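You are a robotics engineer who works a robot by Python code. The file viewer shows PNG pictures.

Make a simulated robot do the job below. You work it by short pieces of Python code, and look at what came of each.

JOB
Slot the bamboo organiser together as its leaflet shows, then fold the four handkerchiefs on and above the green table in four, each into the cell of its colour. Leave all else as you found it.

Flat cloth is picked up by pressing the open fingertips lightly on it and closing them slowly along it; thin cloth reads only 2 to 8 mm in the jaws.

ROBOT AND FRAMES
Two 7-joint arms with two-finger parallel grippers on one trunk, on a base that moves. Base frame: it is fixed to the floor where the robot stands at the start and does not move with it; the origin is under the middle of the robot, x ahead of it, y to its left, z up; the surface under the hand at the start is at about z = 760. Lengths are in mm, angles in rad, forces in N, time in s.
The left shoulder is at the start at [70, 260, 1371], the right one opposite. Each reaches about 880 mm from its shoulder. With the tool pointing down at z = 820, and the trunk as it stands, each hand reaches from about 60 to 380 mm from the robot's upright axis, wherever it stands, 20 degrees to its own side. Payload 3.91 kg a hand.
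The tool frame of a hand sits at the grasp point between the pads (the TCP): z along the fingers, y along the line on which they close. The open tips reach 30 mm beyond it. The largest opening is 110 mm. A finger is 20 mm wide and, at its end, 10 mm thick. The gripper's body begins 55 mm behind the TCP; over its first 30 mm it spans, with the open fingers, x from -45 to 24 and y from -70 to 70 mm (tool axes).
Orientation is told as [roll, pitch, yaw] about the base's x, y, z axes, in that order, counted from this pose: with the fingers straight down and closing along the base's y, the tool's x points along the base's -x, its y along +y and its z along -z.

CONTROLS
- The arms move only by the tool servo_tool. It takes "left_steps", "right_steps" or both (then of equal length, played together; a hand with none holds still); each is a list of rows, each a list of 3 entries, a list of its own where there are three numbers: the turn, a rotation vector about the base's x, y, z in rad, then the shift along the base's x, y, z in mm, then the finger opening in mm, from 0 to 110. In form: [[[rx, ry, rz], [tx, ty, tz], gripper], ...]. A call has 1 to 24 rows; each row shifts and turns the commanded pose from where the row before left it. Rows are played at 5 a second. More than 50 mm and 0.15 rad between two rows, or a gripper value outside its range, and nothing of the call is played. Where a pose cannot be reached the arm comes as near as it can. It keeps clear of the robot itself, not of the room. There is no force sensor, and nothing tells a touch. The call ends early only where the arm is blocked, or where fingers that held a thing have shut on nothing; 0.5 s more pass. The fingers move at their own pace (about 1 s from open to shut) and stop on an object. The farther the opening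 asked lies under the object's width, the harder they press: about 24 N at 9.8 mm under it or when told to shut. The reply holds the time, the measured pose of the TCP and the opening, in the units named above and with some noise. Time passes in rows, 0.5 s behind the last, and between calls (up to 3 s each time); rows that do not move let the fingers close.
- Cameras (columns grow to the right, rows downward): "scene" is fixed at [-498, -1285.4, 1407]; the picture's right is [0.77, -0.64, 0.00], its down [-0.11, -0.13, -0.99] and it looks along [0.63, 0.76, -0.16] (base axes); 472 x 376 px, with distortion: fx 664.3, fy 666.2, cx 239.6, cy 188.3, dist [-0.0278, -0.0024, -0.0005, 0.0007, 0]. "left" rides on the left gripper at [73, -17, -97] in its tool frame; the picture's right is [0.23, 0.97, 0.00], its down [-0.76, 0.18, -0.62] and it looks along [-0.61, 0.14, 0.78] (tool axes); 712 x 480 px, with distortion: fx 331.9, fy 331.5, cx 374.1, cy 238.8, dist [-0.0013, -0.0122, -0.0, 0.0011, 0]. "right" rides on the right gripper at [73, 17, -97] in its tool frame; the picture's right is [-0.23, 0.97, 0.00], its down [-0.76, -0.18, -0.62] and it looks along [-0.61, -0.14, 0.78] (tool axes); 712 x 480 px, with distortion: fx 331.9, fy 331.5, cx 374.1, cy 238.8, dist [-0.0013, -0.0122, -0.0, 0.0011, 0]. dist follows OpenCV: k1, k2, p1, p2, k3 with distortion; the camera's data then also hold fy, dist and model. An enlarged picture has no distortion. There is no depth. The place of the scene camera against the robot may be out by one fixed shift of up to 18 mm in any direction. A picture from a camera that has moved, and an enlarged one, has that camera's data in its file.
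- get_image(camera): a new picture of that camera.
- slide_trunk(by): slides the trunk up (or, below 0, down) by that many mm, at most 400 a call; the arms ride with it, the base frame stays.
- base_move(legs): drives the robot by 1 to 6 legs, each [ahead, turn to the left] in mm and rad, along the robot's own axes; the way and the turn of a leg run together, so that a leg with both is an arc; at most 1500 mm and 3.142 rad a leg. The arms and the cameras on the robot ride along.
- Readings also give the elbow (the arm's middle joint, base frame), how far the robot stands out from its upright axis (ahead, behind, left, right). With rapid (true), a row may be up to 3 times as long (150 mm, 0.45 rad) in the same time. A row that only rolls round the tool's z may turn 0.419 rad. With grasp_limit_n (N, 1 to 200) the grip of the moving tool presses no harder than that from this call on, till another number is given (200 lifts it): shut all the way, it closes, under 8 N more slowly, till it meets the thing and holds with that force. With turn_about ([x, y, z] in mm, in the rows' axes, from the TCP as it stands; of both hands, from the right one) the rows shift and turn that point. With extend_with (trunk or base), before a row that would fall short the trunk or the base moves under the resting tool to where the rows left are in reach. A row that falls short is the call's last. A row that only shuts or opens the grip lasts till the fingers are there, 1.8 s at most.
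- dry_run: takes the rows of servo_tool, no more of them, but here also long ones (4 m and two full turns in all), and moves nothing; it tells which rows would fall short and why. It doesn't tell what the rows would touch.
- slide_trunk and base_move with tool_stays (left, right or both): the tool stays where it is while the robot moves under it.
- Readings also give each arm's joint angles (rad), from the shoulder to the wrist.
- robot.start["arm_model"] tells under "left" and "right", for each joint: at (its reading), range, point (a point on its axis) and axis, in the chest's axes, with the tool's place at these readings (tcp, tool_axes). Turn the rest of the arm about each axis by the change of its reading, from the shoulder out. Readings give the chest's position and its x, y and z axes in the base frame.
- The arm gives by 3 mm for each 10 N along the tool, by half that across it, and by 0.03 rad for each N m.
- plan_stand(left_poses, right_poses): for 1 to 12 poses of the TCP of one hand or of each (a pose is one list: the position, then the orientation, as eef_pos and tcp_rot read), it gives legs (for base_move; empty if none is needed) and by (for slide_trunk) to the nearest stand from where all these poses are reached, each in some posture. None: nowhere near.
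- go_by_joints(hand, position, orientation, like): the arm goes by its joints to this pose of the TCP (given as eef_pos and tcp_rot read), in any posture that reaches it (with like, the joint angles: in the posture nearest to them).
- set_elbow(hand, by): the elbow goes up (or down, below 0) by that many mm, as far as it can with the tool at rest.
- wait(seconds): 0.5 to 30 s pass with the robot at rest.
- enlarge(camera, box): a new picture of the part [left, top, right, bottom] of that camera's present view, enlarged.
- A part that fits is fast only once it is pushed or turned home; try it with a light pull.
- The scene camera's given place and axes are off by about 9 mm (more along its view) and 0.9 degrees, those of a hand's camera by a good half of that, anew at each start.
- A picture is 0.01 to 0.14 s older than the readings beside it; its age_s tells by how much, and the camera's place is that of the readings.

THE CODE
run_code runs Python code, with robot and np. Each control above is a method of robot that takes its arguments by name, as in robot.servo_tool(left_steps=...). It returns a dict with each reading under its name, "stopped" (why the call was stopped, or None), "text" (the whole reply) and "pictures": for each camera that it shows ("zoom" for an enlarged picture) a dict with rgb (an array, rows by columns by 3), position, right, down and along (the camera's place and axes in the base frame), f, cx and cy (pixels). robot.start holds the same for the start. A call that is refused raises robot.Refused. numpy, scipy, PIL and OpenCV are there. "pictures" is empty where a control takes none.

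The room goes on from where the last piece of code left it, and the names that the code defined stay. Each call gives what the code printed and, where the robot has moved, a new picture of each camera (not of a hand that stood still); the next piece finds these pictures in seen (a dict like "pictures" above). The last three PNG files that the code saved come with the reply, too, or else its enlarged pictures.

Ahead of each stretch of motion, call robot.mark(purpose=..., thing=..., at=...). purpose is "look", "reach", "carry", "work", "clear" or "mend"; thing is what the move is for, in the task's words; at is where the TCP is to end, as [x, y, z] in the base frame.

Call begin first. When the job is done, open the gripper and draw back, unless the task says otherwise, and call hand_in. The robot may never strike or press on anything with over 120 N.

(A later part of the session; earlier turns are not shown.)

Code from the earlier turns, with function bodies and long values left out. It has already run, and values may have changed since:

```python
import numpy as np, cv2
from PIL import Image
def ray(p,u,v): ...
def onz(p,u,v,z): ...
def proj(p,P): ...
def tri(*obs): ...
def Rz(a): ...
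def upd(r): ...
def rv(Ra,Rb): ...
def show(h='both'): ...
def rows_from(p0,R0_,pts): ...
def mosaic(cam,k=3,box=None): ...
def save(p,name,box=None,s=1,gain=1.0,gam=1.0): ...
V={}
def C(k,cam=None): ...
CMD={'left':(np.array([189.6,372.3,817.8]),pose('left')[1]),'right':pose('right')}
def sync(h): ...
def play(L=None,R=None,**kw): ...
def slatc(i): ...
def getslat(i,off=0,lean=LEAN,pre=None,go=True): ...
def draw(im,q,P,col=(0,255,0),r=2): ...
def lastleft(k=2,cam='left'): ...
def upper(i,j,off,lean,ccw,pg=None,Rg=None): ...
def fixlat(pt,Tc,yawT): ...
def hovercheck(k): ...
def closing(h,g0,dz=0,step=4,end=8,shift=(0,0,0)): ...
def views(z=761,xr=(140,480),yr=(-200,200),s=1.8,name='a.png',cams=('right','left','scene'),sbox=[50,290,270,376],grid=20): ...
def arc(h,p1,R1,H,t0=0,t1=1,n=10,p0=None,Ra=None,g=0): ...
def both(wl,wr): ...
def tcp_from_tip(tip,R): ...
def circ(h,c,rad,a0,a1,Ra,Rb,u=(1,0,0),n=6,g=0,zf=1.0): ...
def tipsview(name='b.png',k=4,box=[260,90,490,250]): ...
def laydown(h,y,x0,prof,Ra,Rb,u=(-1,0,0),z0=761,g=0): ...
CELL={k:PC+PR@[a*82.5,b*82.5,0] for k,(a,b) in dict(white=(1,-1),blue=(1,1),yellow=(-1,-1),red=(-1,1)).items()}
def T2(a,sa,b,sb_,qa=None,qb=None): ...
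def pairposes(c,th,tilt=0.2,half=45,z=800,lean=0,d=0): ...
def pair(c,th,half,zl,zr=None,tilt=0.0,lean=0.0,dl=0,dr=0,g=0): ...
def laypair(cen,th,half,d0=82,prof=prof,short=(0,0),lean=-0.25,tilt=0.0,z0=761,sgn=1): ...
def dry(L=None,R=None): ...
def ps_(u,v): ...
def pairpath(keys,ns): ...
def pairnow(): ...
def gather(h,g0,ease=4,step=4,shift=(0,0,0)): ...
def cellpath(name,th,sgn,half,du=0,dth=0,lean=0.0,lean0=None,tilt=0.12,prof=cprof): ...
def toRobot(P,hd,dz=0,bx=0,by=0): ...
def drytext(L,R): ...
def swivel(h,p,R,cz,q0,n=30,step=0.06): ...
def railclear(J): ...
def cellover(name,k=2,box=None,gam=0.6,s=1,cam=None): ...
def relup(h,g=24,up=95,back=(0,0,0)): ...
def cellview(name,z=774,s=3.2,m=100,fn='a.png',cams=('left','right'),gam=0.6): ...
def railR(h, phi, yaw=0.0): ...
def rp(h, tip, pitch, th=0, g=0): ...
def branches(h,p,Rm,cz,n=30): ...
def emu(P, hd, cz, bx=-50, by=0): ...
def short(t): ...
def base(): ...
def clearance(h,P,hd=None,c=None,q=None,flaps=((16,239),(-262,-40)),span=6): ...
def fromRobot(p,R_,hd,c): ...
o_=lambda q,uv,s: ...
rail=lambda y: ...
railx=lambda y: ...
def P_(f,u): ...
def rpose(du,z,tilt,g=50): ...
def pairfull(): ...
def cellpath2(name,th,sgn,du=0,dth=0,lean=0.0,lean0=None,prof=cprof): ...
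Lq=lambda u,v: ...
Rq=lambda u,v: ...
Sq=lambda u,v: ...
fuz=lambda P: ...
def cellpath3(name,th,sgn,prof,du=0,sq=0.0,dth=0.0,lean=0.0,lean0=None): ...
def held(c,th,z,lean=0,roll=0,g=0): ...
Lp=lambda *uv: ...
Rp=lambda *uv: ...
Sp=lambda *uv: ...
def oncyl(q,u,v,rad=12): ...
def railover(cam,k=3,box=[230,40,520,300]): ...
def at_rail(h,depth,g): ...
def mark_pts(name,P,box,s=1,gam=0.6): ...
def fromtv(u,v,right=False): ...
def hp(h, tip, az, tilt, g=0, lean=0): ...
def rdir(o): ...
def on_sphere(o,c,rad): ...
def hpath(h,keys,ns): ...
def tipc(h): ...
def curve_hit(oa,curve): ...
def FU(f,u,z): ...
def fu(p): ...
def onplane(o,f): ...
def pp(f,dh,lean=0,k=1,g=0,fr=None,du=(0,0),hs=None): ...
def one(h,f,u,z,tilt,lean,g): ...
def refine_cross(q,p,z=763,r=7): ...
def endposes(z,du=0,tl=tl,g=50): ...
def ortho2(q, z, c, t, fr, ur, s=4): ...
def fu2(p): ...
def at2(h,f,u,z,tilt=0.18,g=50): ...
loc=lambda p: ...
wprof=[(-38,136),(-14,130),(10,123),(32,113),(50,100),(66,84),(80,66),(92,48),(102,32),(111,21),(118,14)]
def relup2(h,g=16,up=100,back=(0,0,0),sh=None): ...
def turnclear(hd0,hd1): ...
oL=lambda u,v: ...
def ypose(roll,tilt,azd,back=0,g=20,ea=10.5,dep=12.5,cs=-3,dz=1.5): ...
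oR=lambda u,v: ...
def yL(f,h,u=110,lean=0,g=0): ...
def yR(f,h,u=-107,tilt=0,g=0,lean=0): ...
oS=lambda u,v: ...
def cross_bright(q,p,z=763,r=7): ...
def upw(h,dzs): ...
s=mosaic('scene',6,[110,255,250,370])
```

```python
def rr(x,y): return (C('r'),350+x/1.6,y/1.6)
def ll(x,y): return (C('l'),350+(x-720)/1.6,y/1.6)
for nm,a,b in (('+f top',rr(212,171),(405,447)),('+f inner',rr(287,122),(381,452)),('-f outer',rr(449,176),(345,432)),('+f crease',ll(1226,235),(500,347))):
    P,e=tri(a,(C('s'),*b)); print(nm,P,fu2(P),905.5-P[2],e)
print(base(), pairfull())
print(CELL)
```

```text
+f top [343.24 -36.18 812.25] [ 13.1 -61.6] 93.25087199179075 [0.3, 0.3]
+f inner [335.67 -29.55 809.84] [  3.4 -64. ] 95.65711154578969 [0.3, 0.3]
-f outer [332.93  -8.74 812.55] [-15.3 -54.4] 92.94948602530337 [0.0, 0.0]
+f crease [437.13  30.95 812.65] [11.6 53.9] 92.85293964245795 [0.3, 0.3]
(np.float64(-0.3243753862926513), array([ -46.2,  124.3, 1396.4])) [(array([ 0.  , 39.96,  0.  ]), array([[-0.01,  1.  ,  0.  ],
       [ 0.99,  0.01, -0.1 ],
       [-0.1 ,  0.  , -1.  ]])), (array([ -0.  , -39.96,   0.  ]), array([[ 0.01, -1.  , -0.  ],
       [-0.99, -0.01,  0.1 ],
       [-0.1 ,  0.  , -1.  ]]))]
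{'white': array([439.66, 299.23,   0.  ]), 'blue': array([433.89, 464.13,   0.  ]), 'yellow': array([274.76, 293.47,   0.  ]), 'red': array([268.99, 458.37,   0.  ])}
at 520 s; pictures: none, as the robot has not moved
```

```python
HOLD=pairfull()
yprof=[(-28,133),(-8,127),(12,118),(32,107),(48,95),(62,80),(75,63),(86,46),(96,31),(105,20),(112,14)]
c0,t0,_,z0,_=pairnow()
H0,cb=base()
def between(c0,t0,z0,c1,t1,z1,n,le1=0):
    L=[];R=[]
    for i in range(1,n+1):
        s=i/n; l,r_=held(np.array(c0)*(1-s)+np.array(c1)*s,t0*(1-s)+t1*s,z0*(1-s)+z1*s,le1*s); L.append(l);R.append(r_)
    return L,R
for sgn in (1,-1):
  for hd in (-18.6,0,10,20,30):
    L,R=cellpath3('yellow',0.035,sgn,yprof,2,0,lean=0.25,lean0=0.3)
    h=np.radians(hd)
    # pose after base turn
    c1=(Rz(h-H0)@np.array([c0[0]-cb[0],c0[1]-cb[1],0]))[:2]+cb[:2]; t1=t0+h-H0
    cs=CELL['yellow'][:2]+np.array([np.cos(0.035),np.sin(0.035)])*sgn*(79.5+28)
    La,Ra=between(c1,t1,960,cs,0.035,950,6,-sgn*0.3)
    t=drytext(emu(La+L,h,1396.4,cb[0],cb[1]),emu(Ra+R,h,1396.4,cb[0],cb[1]))
    print(sgn,hd,np.round(c1),round(np.degrees(t1)),short(t) if short(t)=='OK' else t[:260])
```

```text
1 -18.6 [384.  11.] -56 right hand would fall short: row 5, 6, 7, 8, 9, 10, 11, 12, 13, 14, 15, 16, 17 (row 5: the arm would meet the robot's body; short by 43.0 mm and 0.157 rad; no clear posture reaches the last pose from here; it does with the tool turned by [0.506, 0.017, 0.122] 
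1 0 [398. 154.] -37 OK
1 10 [386. 231.] -27 OK
1 20 [361. 305.] -17 OK
1 30 [323. 373.] -7 OK
-1 -18.6 [384.  11.] -56 left hand would fall short: row 6 (row 6: joint 3, 4 at its end (1 is at the shoulder); short by 50.0 mm and 0.14 rad; another posture of the arm reaches the last pose; with extend_with the robot looks for a place from which the rows are in reach)
right hand w
-1 0 [398. 154.] -37 right hand would fall short: row 14, 15, 16, 17 (row 14: the arm would meet the robot's body; short by 4.0 mm and 0.0 rad; the last pose is in reach with the trunk moved by -400.0 mm; with extend_with the robot looks for a place from which the rows are in reac
-1 10 [386. 231.] -27 OK
-1 20 [361. 305.] -17 OK
-1 30 [323. 373.] -7 OK
at 520 s; pictures: scene
```

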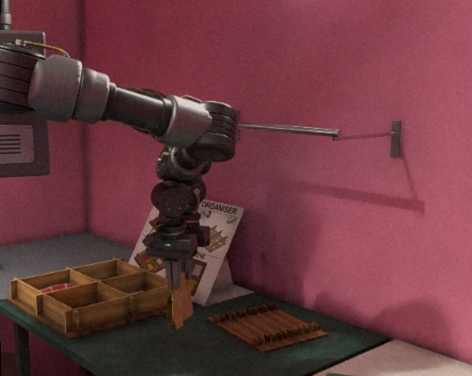

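```python
h=np.radians(19); dH=h-H0
cs=CELL['yellow'][:2]+np.array([np.cos(0.035),np.sin(0.035)])*(79.5+36)+np.array([-np.sin(0.035),np.cos(0.035)])*2
cpre=(Rz(-dH)@np.array([cs[0]-cb[0],cs[1]-cb[1],0]))[:2]+cb[:2]; tpre=0.035-dH
print(cs,cpre,np.degrees(tpre))
La,Ra=between(c0,t0,z0,cpre,tpre,948,4)
print(short(drytext(La,Ra)))
for hd in (H0,-0.15,0,0.15,h):
    def rot(P): return [((Rz(hd-H0)@(p-[cb[0],cb[1],0]))+[cb[0],cb[1],0],Rz(hd-H0)@R_,g) for p,R_,g in P]
    print(round(hd,2),clearance('left',rot(La[-1:]),hd=hd,flaps=(),span=3),clearance('right',rot(Ra[-1:]),hd=hd,flaps=(),span=3))
L,R=cellpath3('yellow',0.035,1,yprof,2,0,lean=0.25,lean0=0.3)
print(clearance('left',L[::2],hd=h,flaps=(),span=3)); print(clearance('right',R[::2],hd=h,flaps=(),span=3))
```

```text
[390.12 299.51] [406.43  -2.98] -35.579988329536775
OK
-0.32 [(107, [469.0, 260.0, 1353.0])] [(198, [297.0, -257.0, 1348.0])]
-0.15 [(116, [438.0, 347.0, 1353.0])] [(170, [358.0, -191.0, 1348.0])]
0 [(121, [399.0, 417.0, 1353.0])] [(156, [400.0, -127.0, 1348.0])]
0.15 [(138, [351.0, 480.0, 1353.0])] [(150, [433.0, -58.0, 1348.0])]
0.33 [(195, [280.0, 546.0, 1353.0])] [(123, [458.0, 32.0, 1348.0])]
[(274, [239.0, 584.0, 1273.0]), (306, [226.0, 592.0, 1254.0]), (341, [204.0, 598.0, 1224.0]), (378, [168.0, 604.0, 1183.0]), (417, [127.0, 605.0, 1146.0]), (442, [99.0, 604.0, 1127.0])]
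[(143, [432.0, 65.0, 1297.0]), (157, [418.0, 81.0, 1279.0]), (176, [399.0, 90.0, 1249.0]), (198, [379.0, 82.0, 1206.0]), (228, [354.0, 58.0, 1157.0]), (265, [327.0, 30.0, 1117.0])]
at 520 s; pictures: scene
```

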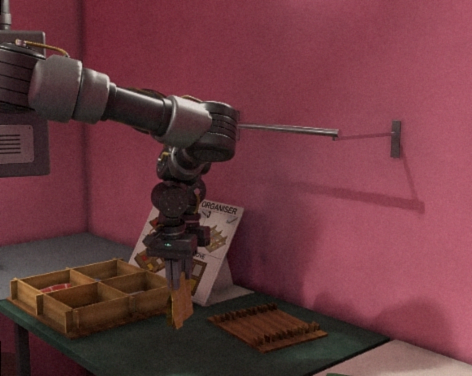

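```python
cs=CELL['yellow'][:2]+np.array([np.cos(0.035),np.sin(0.035)])*(79.5+26)+np.array([-np.sin(0.035),np.cos(0.035)])*2
cpre=(Rz(-dH)@np.array([cs[0]-cb[0],cs[1]-cb[1],0]))[:2]+cb[:2]
La,Ra=between(c0,t0,z0,cpre,tpre,948,5)
Lend,Rend=cellpath3('yellow',0.035,1,yprof,2,0,lean=0.25,lean0=0.3)
robot.mark(purpose='carry',thing='yellow handkerchief',at=[float(x) for x in Rend[-1][0]])
play(La,Ra)
print(turnclear(H0,h))
tc=turnclear(H0,h)
if min(tc.values())>100:
    r=upd(robot.base_move(legs=[[0,float(dH)]])); print(r['stopped']); sync('left'); sync('right'); show(); print(base(),pairnow())
    s=mosaic('scene',6,[20,230,160,345]); V['s']=s; save(s,'a.png',gam=0.6)
```

```text
left err [-0.27  0.91  0.05] [-0.0041  0.0029  0.0051]
left [423.   38.7 977.9] [ 0.    -0.105 -2.178] w 2.8 q [ 1.4   0.21 -1.88  1.63 -1.14 -0.14  1.11] elb [469.0, 279.0, 1324.0] cz 1396.4 t 521.8
right err [-0.52  0.31  0.45] [-0.0009 -0.003  -0.0008]
right [372.8 -31.8 978.3] [-0.003 -0.101  0.958] w 3.4 q [ 1.44  0.06 -1.96  1.67 -1.09 -0.2   1.87] elb [294.0, -259.0, 1335.0] cz 1396.4 t 521.8
{'left': 108, 'right': 131}
None
left [376.5 346.2 977.9] [ 0.    -0.103 -1.513] w 2.8 q [ 1.4   0.21 -1.88  1.63 -1.14 -0.14  1.11] elb [264.0, 564.0, 1324.0] cz 1396.5 t 524.4
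right [381.1 259.9 977.8] [-0.002 -0.099  1.628] w 3.4 q [ 1.44  0.06 -1.96  1.66 -1.09 -0.2   1.86] elb [458.0, 34.0, 1335.0] cz 1396.5 t 524.4
(np.float64(0.3413893614188049), array([ -45.5,  123.2, 1396.5])) (array([378.83, 302.99]), np.float64(0.05367837041613681), np.float64(40.18632481730232), np.float64(948.0589943611415), np.float64(947.9469546709104))
at 525 s; pictures: scene, right, left, a.png
```

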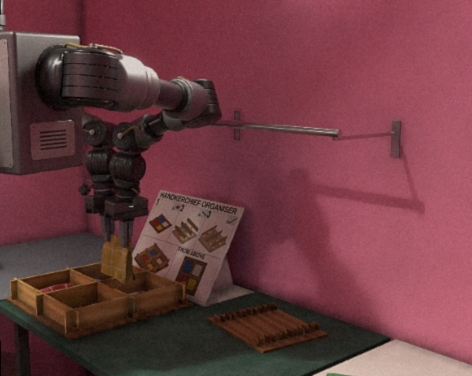

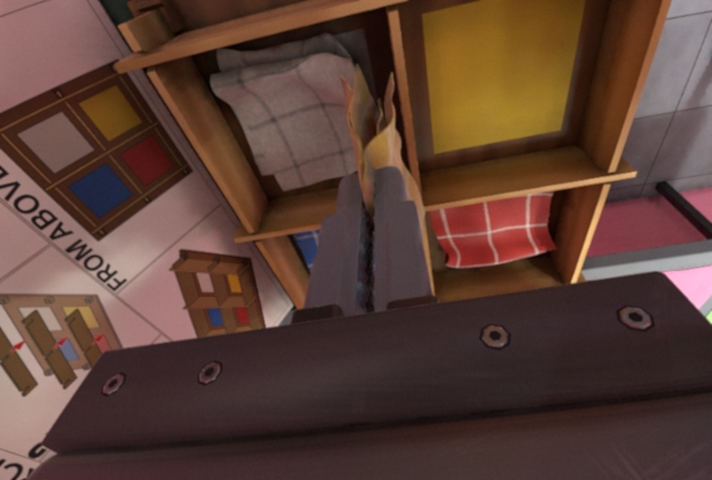

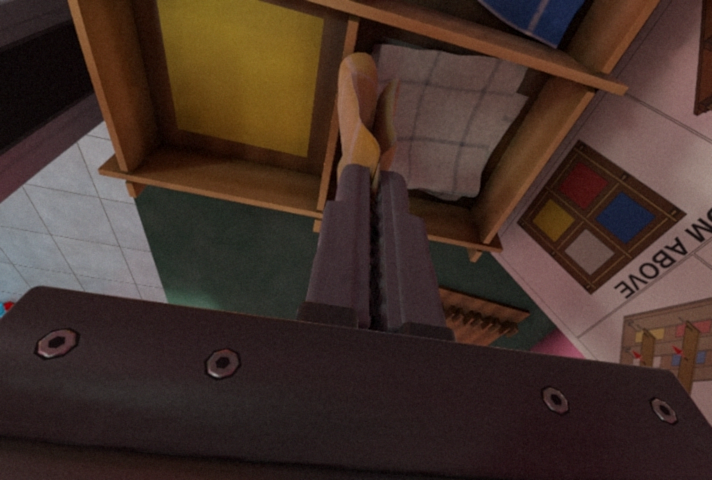

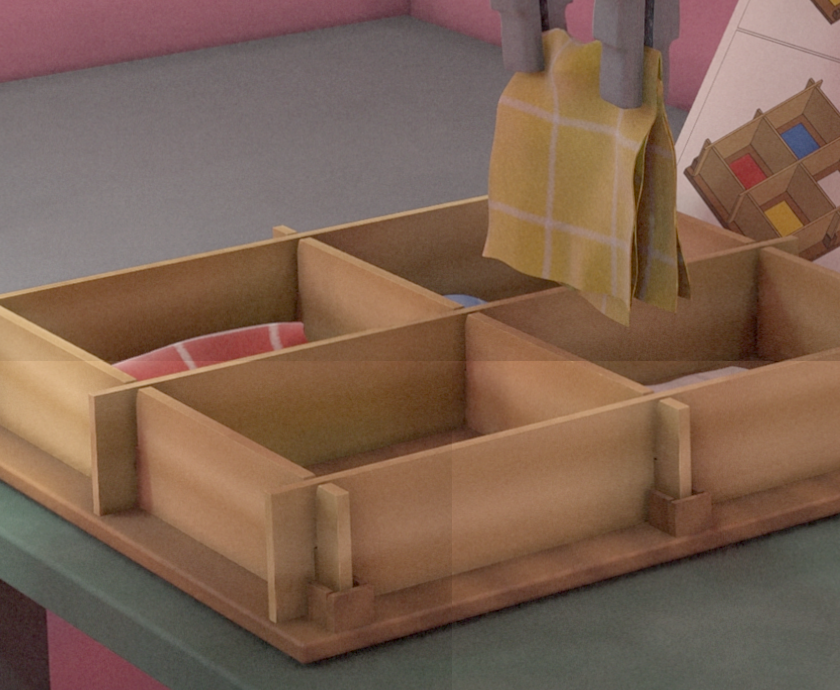

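```python
a=cellover('ol',2,[0,0,712,330],cam='left'); b=cellover('or',2,[0,0,712,330],cam='right')
Image.fromarray(np.vstack([a,b])).save('a.png')
c0,t0,_,z0,_=pairnow()
yprof=[(-33,134),(-10,128),(12,118),(32,107),(48,95),(62,80),(75,63),(86,46),(96,31),(105,20),(112,14)]
L,R=cellpath3('yellow',0.035,1,yprof,2,0,lean=0.25,lean0=0.3)
cs=CELL['yellow'][:2]+np.array([np.cos(0.035),np.sin(0.035)])*(79.5+34)+np.array([-np.sin(0.035),np.cos(0.035)])*2
La,Ra=between(c0,t0,z0,cs,0.035,922,2,-0.22)
print(short(drytext(La+L,Ra+R)))
for x in (rows_from(*CMD['left'],La+L),): print([ (round(np.linalg.norm(r[0]),2),round(np.linalg.norm(r[1]))) for r in x])
```

```text
OK
[(np.float64(0.11), 14), (np.float64(0.11), 14), (np.float64(0.08), 19), (np.float64(0.01), 24), (np.float64(0.0), 24), (np.float64(0.0), 23), (np.float64(0.01), 20), (np.float64(0.0), 20), (np.float64(0.01), 21), (np.float64(0.01), 20), (np.float64(0.0), 18), (np.float64(0.01), 14), (np.float64(0.0), 9)]
at 525 s; pictures: scene, a.png
```

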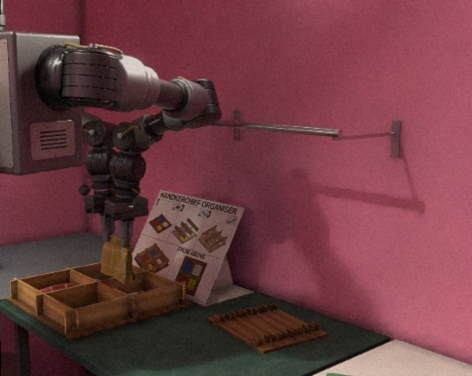

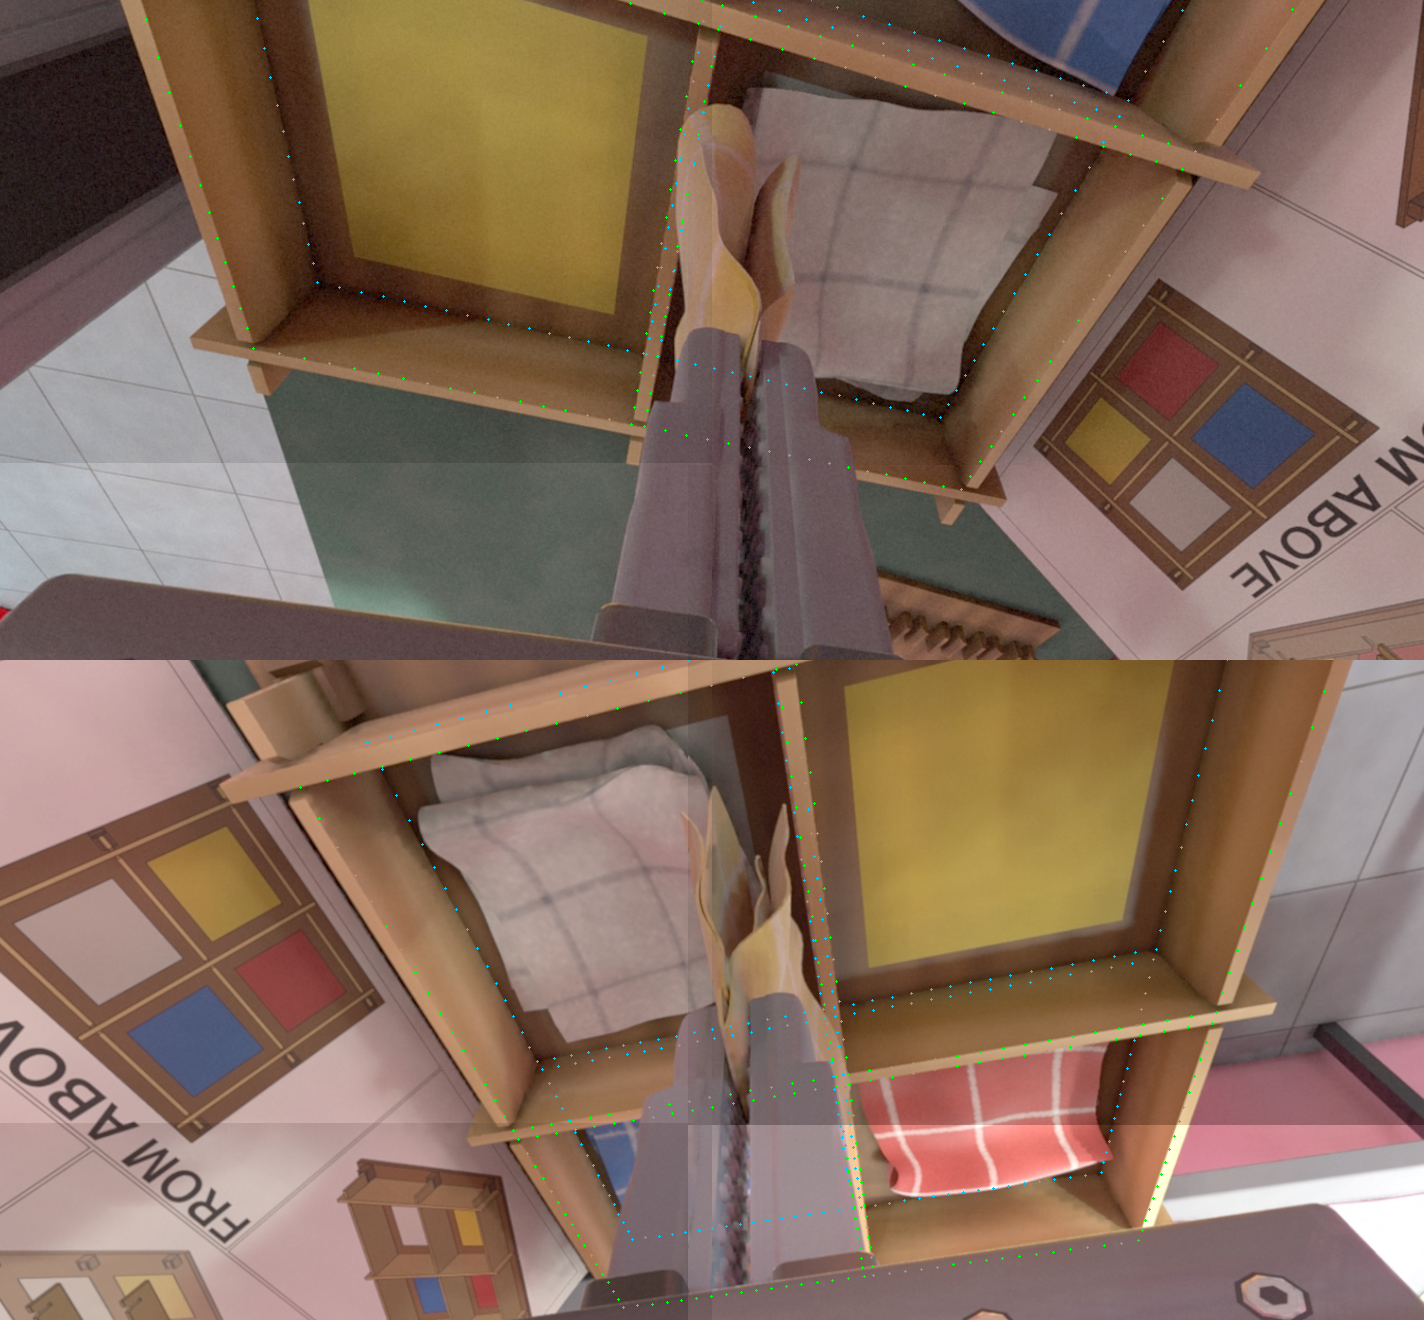

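```python
play(La+L,Ra+R)
a=cellover('ol',2,[0,0,712,330],cam='left'); b=cellover('or',2,[0,0,712,330],cam='right')
Image.fromarray(np.vstack([a,b])).save('a.png')
```

```text
left err [-0.7   0.79 -0.42] [ 0.0001 -0.0067  0.0009]
left [232.6 337.8 812.5] [ 0.258 -0.099 -1.552] w 2.9 q [ 0.99  0.35 -2.15  1.8  -0.57 -0.85  0.83] elb [176.0, 591.1, 1183.0] cz 1396.3 t 528.1
right err [-0.55  0.86 -0.23] [-0.0035 -0.0041  0.0016]
right [235.8 252.  812.7] [-0.255 -0.091  1.641] w 3.7 q [ 0.93 -0.16 -2.1   1.49 -1.13 -0.87  1.97] elb [348.0, 79.0, 1162.0] cz 1396.3 t 528.1
at 528 s; pictures: scene, right, left, a.png
```

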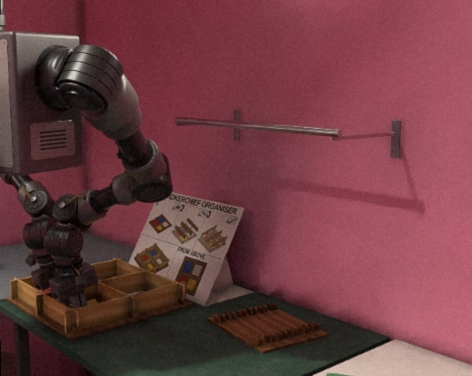

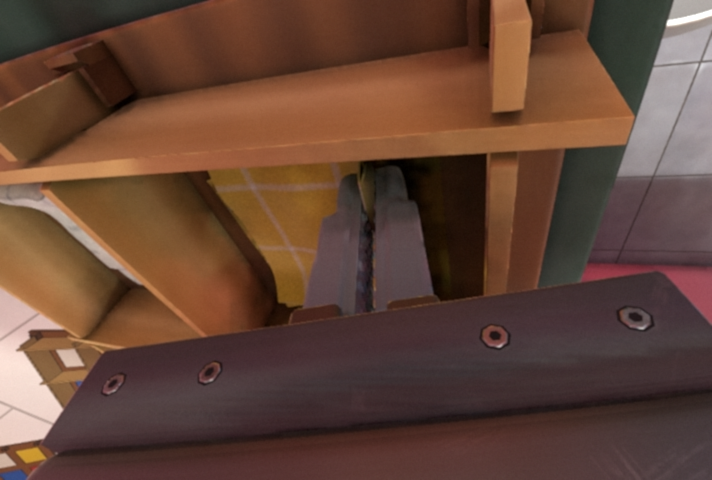

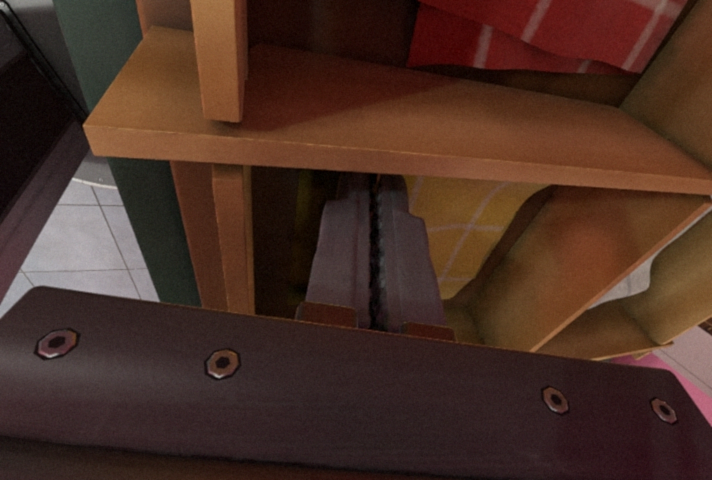

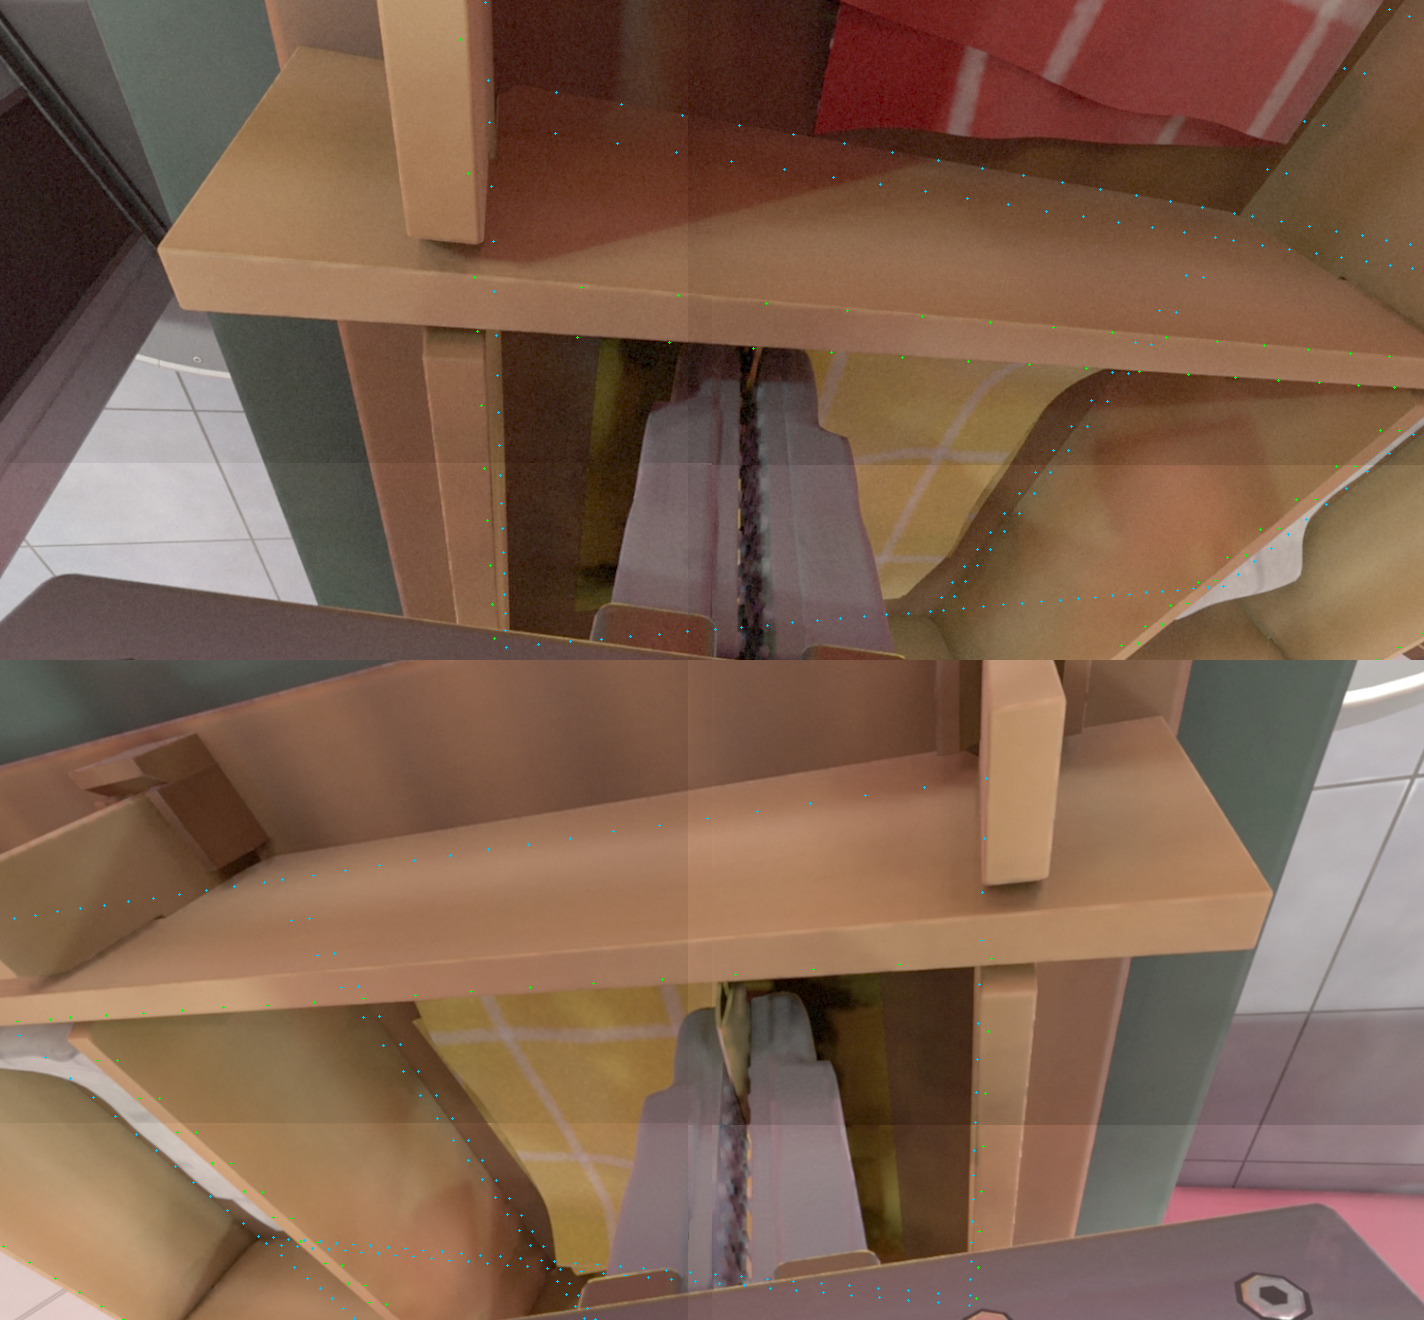

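```python
L=relup2('left',g=16,up=115,back=(25,0,0),sh=(2,0,0)); R=relup2('right',g=16,up=115,back=(25,0,0),sh=(2,0,0))
print(short(drytext(L,R)))
robot.mark(purpose='clear',thing='yellow handkerchief',at=[float(x) for x in R[-1][0]])
play(L,R)
cellview('yellow')
```

```text
OK
left err [-0.7   1.39 -0.22] [-0.0019 -0.0018  0.0004]
left [257.6 338.4 927.7] [ 0.253 -0.101 -1.552] w 15.8 q [ 1.22  0.33 -2.02  2.08 -1.04 -0.79  1.3 ] elb [222.0, 596.0, 1257.0] cz 1396.6 t 536.1
right err [-0.15  1.06 -0.33] [-0.0006 -0.0019  0.0018]
right [261.2 252.2 927.6] [-0.253 -0.094  1.641] w 15.7 q [ 1.27 -0.23 -2.11  1.84 -1.33 -0.65  2.42] elb [392.0, 121.0, 1273.0] cz 1396.6 t 536.1
at 536 s; pictures: scene, right, left, a.png
```

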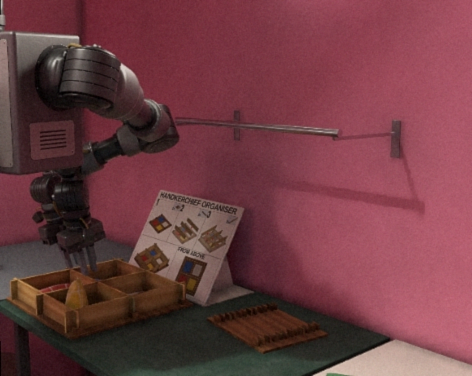

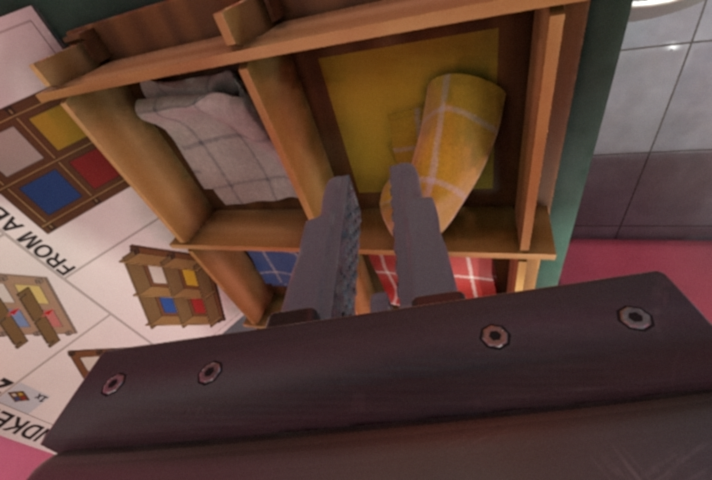

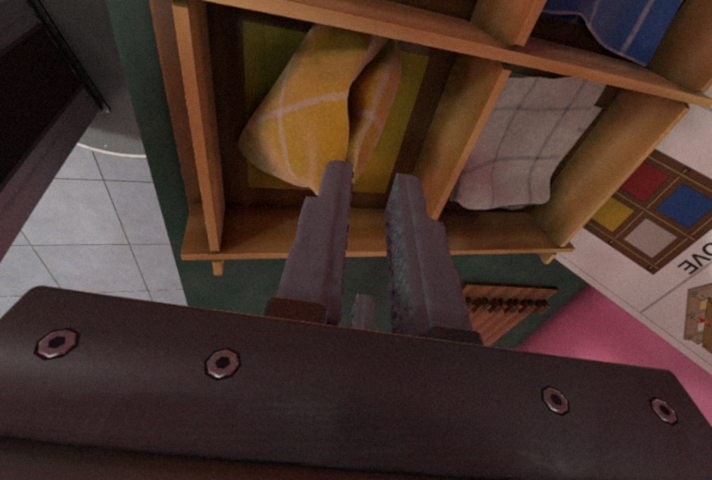

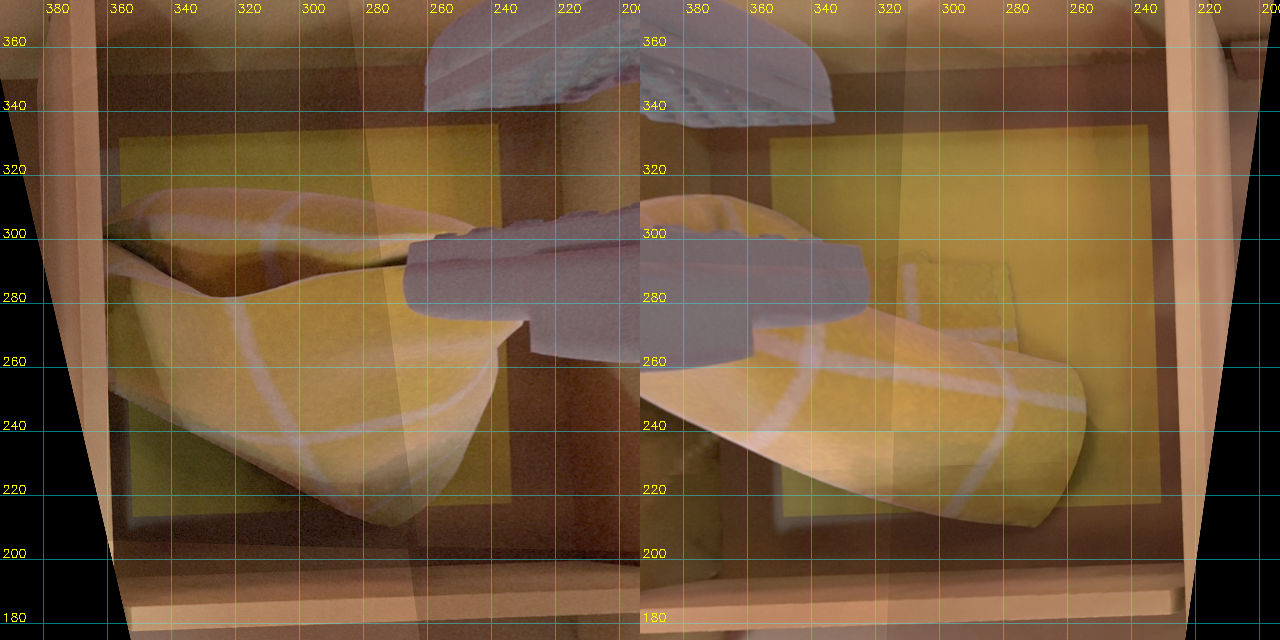

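```python
V['l']=mosaic('left',4,[200,0,460,240]); V['r']=mosaic('right',4,[320,20,580,260]); V['s']=mosaic('scene',6,[30,250,130,330])
save(V['l'],'a.png',gam=0.55); save(V['r'],'b.png',gam=0.6); save(V['s'],'c.png',gam=0.6,s=2)
```

```text
at 536 s; pictures: a.png, b.png, c.png
```

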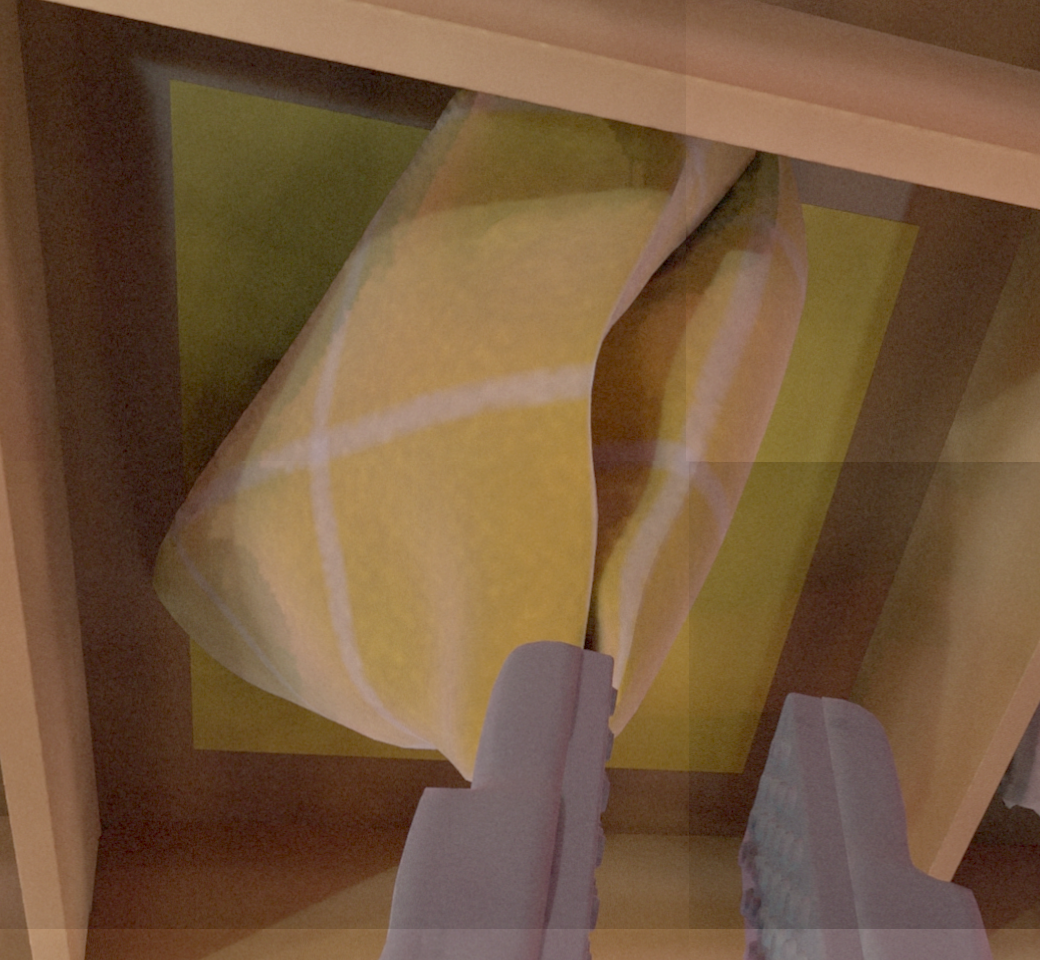

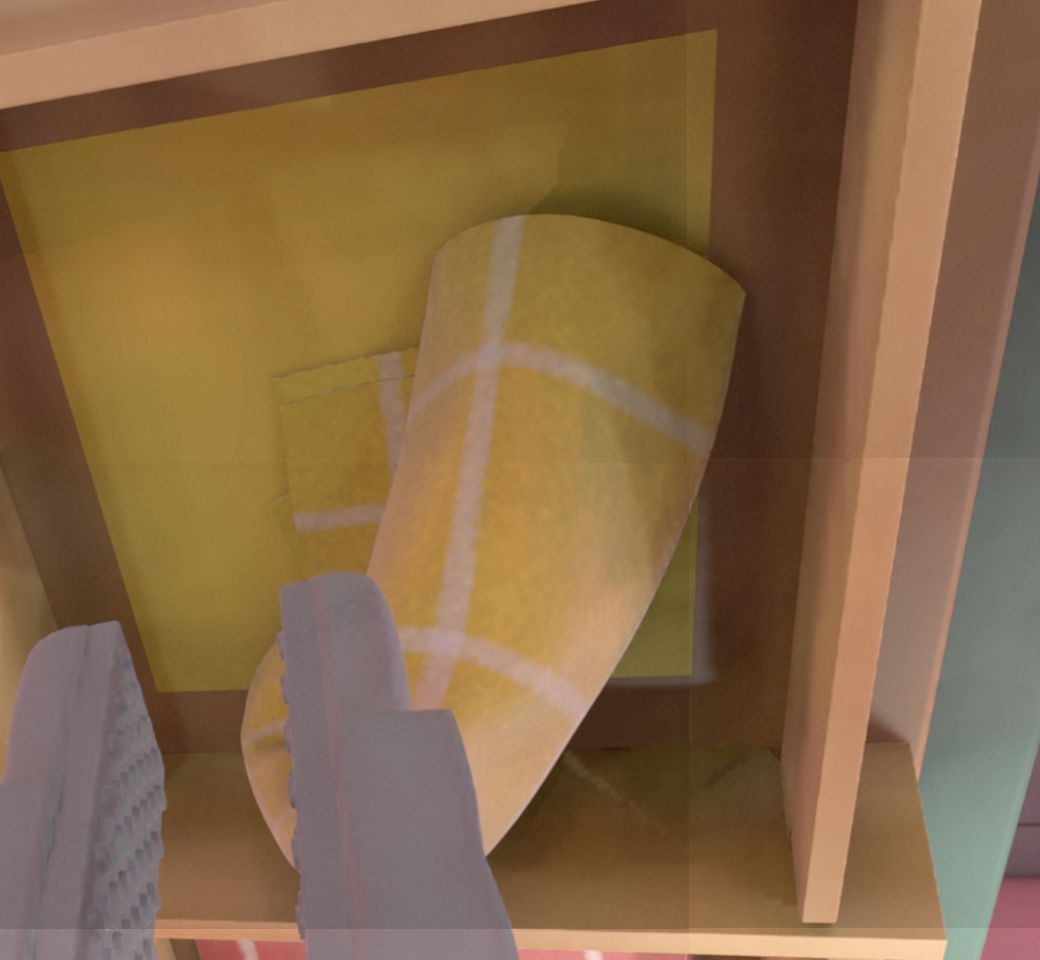

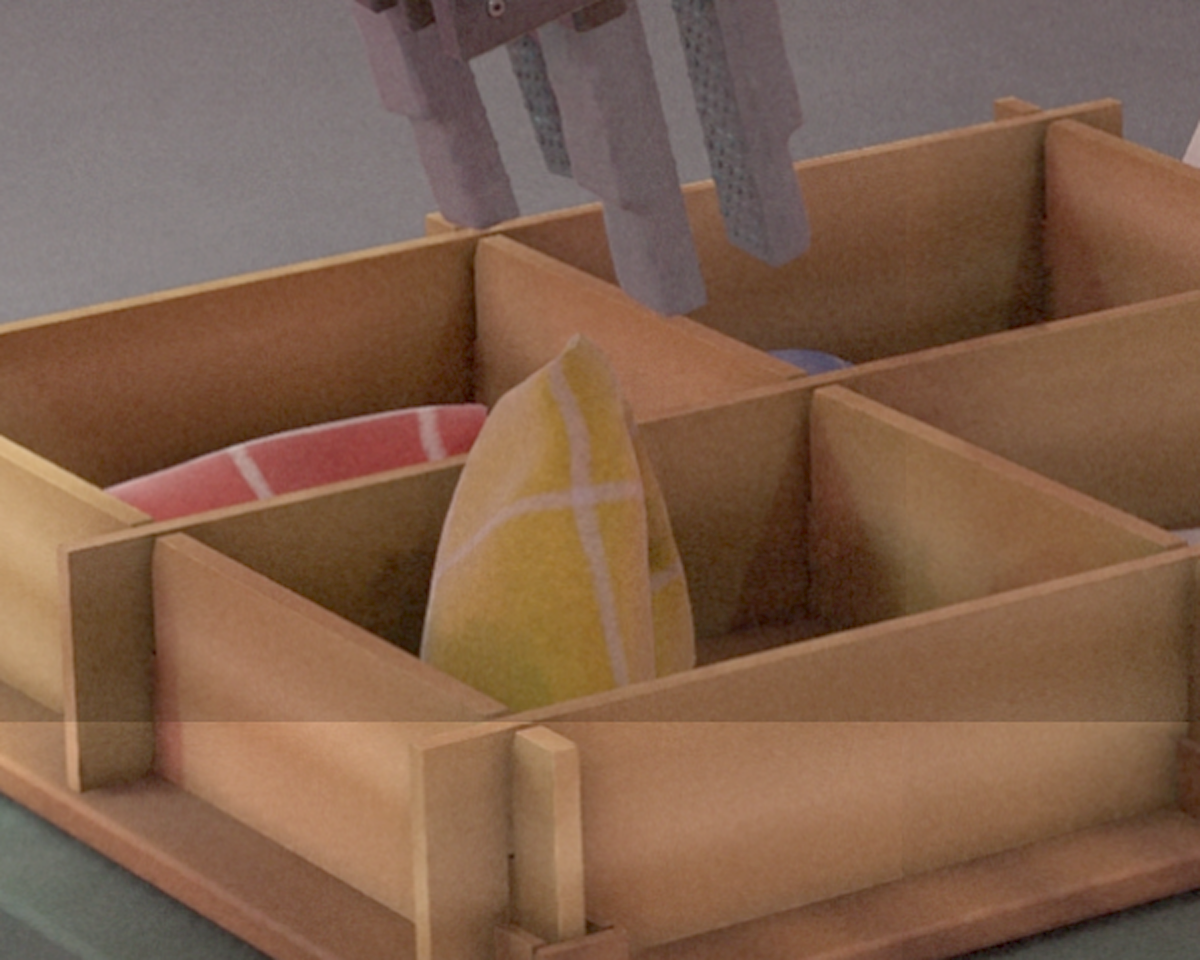

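```python
S=lambda x,y:(C('s'),x/2,y/2); Rr=lambda x,y:(C('r'),x,y); Ll=lambda x,y:(C('l'),x,y)
print('cross48',tri(S(583,493),Rr(447,640)))
for z in (850,860,870,880): 
    P=onz(C('s'),577/2,335/2,z); print(z,P,proj(C('l'),P),proj(C('r'),P))
o,w=ray(C('s'),577/2,335/2)
for y in (300,310,320,330,340,350):
    P=o+w*(y-o[1])/w[1]; print(P,proj(C('l'),P),proj(C('r'),P))
show()
```

```text
cross48 (array([253.03, 291.11, 840.93]), [0.2, 0.2])
850 [291.89 372.16 850.  ] [887.15 249.87] [ 269.14 1005.52]
860 [277.44 342.23 860.  ] [717.29 516.21] [312.2  947.37]
870 [262.99 312.3  870.  ] [564.83 755.28] [368.73 871.01]
880 [248.53 282.38 880.  ] [427.21 971.07] [446.25 766.3 ]
[257.05 300.   874.11] [506.58 846.61] [397.46 832.2 ]
[261.88 310.   870.77] [553.74 772.67] [373.83 864.12]
[266.7  320.   867.43] [602.53 696.17] [352.57 892.84]
[271.53 330.   864.09] [653.04 616.97] [333.34 918.8 ]
[276.36 340.   860.75] [705.36 534.92] [315.88 942.39]
[281.19 350.   857.4 ] [759.6  449.88] [299.94 963.92]
left [257.6 338.4 927.7] [ 0.253 -0.101 -1.552] w 15.8 q [ 1.22  0.33 -2.02  2.08 -1.04 -0.79  1.3 ] elb [222.0, 596.0, 1257.0] cz 1396.6 t 536.1
right [261.2 252.2 927.6] [-0.253 -0.094  1.641] w 15.7 q [ 1.27 -0.23 -2.11  1.84 -1.33 -0.65  2.42] elb [392.0, 121.0, 1273.0] cz 1396.6 t 536.1
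at 536 s; pictures: none, as the robot has not moved
```

```python
TH=0.035; AZL=np.degrees(TH)-90; AZR=np.degrees(TH)+90
def keyof(h):
    # tip, az, tilt, g, lean of the commanded pose
    p,Rm=CMD[h]; return p+30*Rm[:,2]
tl,tr=keyof('left'),keyof('right'); print(tl,tr)
for h_,az in (('left',AZL),('right',AZR)):
    p,Rm,_=hp(h_,keyof(h_),np.radians(az),0.1,16,-0.25); print(rv(CMD[h_][1],Rm))
AP=np.array([264,314,870.])
dL=hp('left',AP,np.radians(AZL),-0.45)[1][:,2]; print(dL)
gL=AP+[0,3,-23]
kL=[(tl,AZL,0.1,16,-0.25),(gL-dL*48,AZL,-0.45,45,0),(gL,AZL,-0.45,45,0),(gL+[0,0,60],AZL,-0.45,0,0),(gL+[70,0,135],AZL,-0.45,0,0)]
kR=[(tr,AZR,0.1,16,-0.25),((275,175,905),AZR,0.7,45,0),((275,175,905),AZR,0.7,45,0),((300,180,930),AZR,0.8,45,0),(gL+[70,-58,135-58],AZR,0.9,45,0)]
L=hpath('left',kL,[5,2,2,3]); R=hpath('right',kR,[5,2,2,3])
print(drytext(L,R)[:900])
print(clearance('left',L[::2]+L[-1:],flaps=(),span=3)); print(clearance('right',R[::2]+R[-1:],flaps=(),span=3))
```

```text
[265.81 334.27 899.  ] [268.6 254.4 899. ]
[ 0.    0.   -0.01]
[ 0.    0.   -0.01]
[-0.02  0.43 -0.9 ]
every row is in reach
[(318, [269.0, 532.0, 1289.0]), (279, [300.0, 430.0, 1308.0]), (276, [297.0, 350.0, 1299.0]), (282, [285.0, 371.0, 1258.0]), (272, [303.0, 367.0, 1320.0]), (253, [310.0, 367.0, 1375.0]), (236, [311.0, 366.0, 1400.0])]
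[(154, [420.0, 75.0, 1270.0]), (141, [423.0, -115.0, 1188.0]), (210, [363.0, -249.0, 1162.0]), (222, [353.0, -253.0, 1154.0]), (222, [351.0, -270.0, 1163.0]), (221, [357.0, -231.0, 1145.0]), (222, [359.0, -210.0, 1137.0])]
at 536 s; pictures: scene
```

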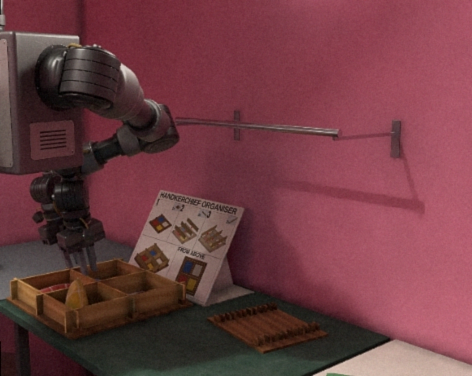

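```python
robot.mark(purpose='mend',thing='yellow handkerchief',at=[float(x) for x in L[6][0]])
play(L[:5],R[:5])
V['l']=mosaic('left',4,[250,20,510,260]); V['r']=mosaic('right',4,[250,20,510,260]); V['s']=mosaic('scene',6,[30,250,130,330])
save(V['l'],'a.png',gam=0.55); save(V['r'],'b.png',gam=0.6); save(V['s'],'c.png',gam=0.6,s=2)
```

```text
left err [-0.39  1.41 -1.03] [-0.001  -0.     -0.0032]
left [264.8 284.5 916.2] [ 0.     0.449 -1.539] w 45.1 q [ 1.32 -0.36 -2.28  1.6  -1.42 -0.18  1.76] elb [296.0, 356.0, 1292.0] cz 1396.4 t 538.1
right err [-0.18  1.71  0.05] [-0.0021  0.0022  0.0001]
right [275.5 157.4 928. ] [ 0.003 -0.698  1.604] w 44.6 q [ 0.99  0.65 -2.08  2.14 -0.07 -0.66  1.  ] elb [418.0, -209.0, 1210.0] cz 1396.4 t 538.1
at 538 s; pictures: scene, right, left, a.png, b.png, c.png
```

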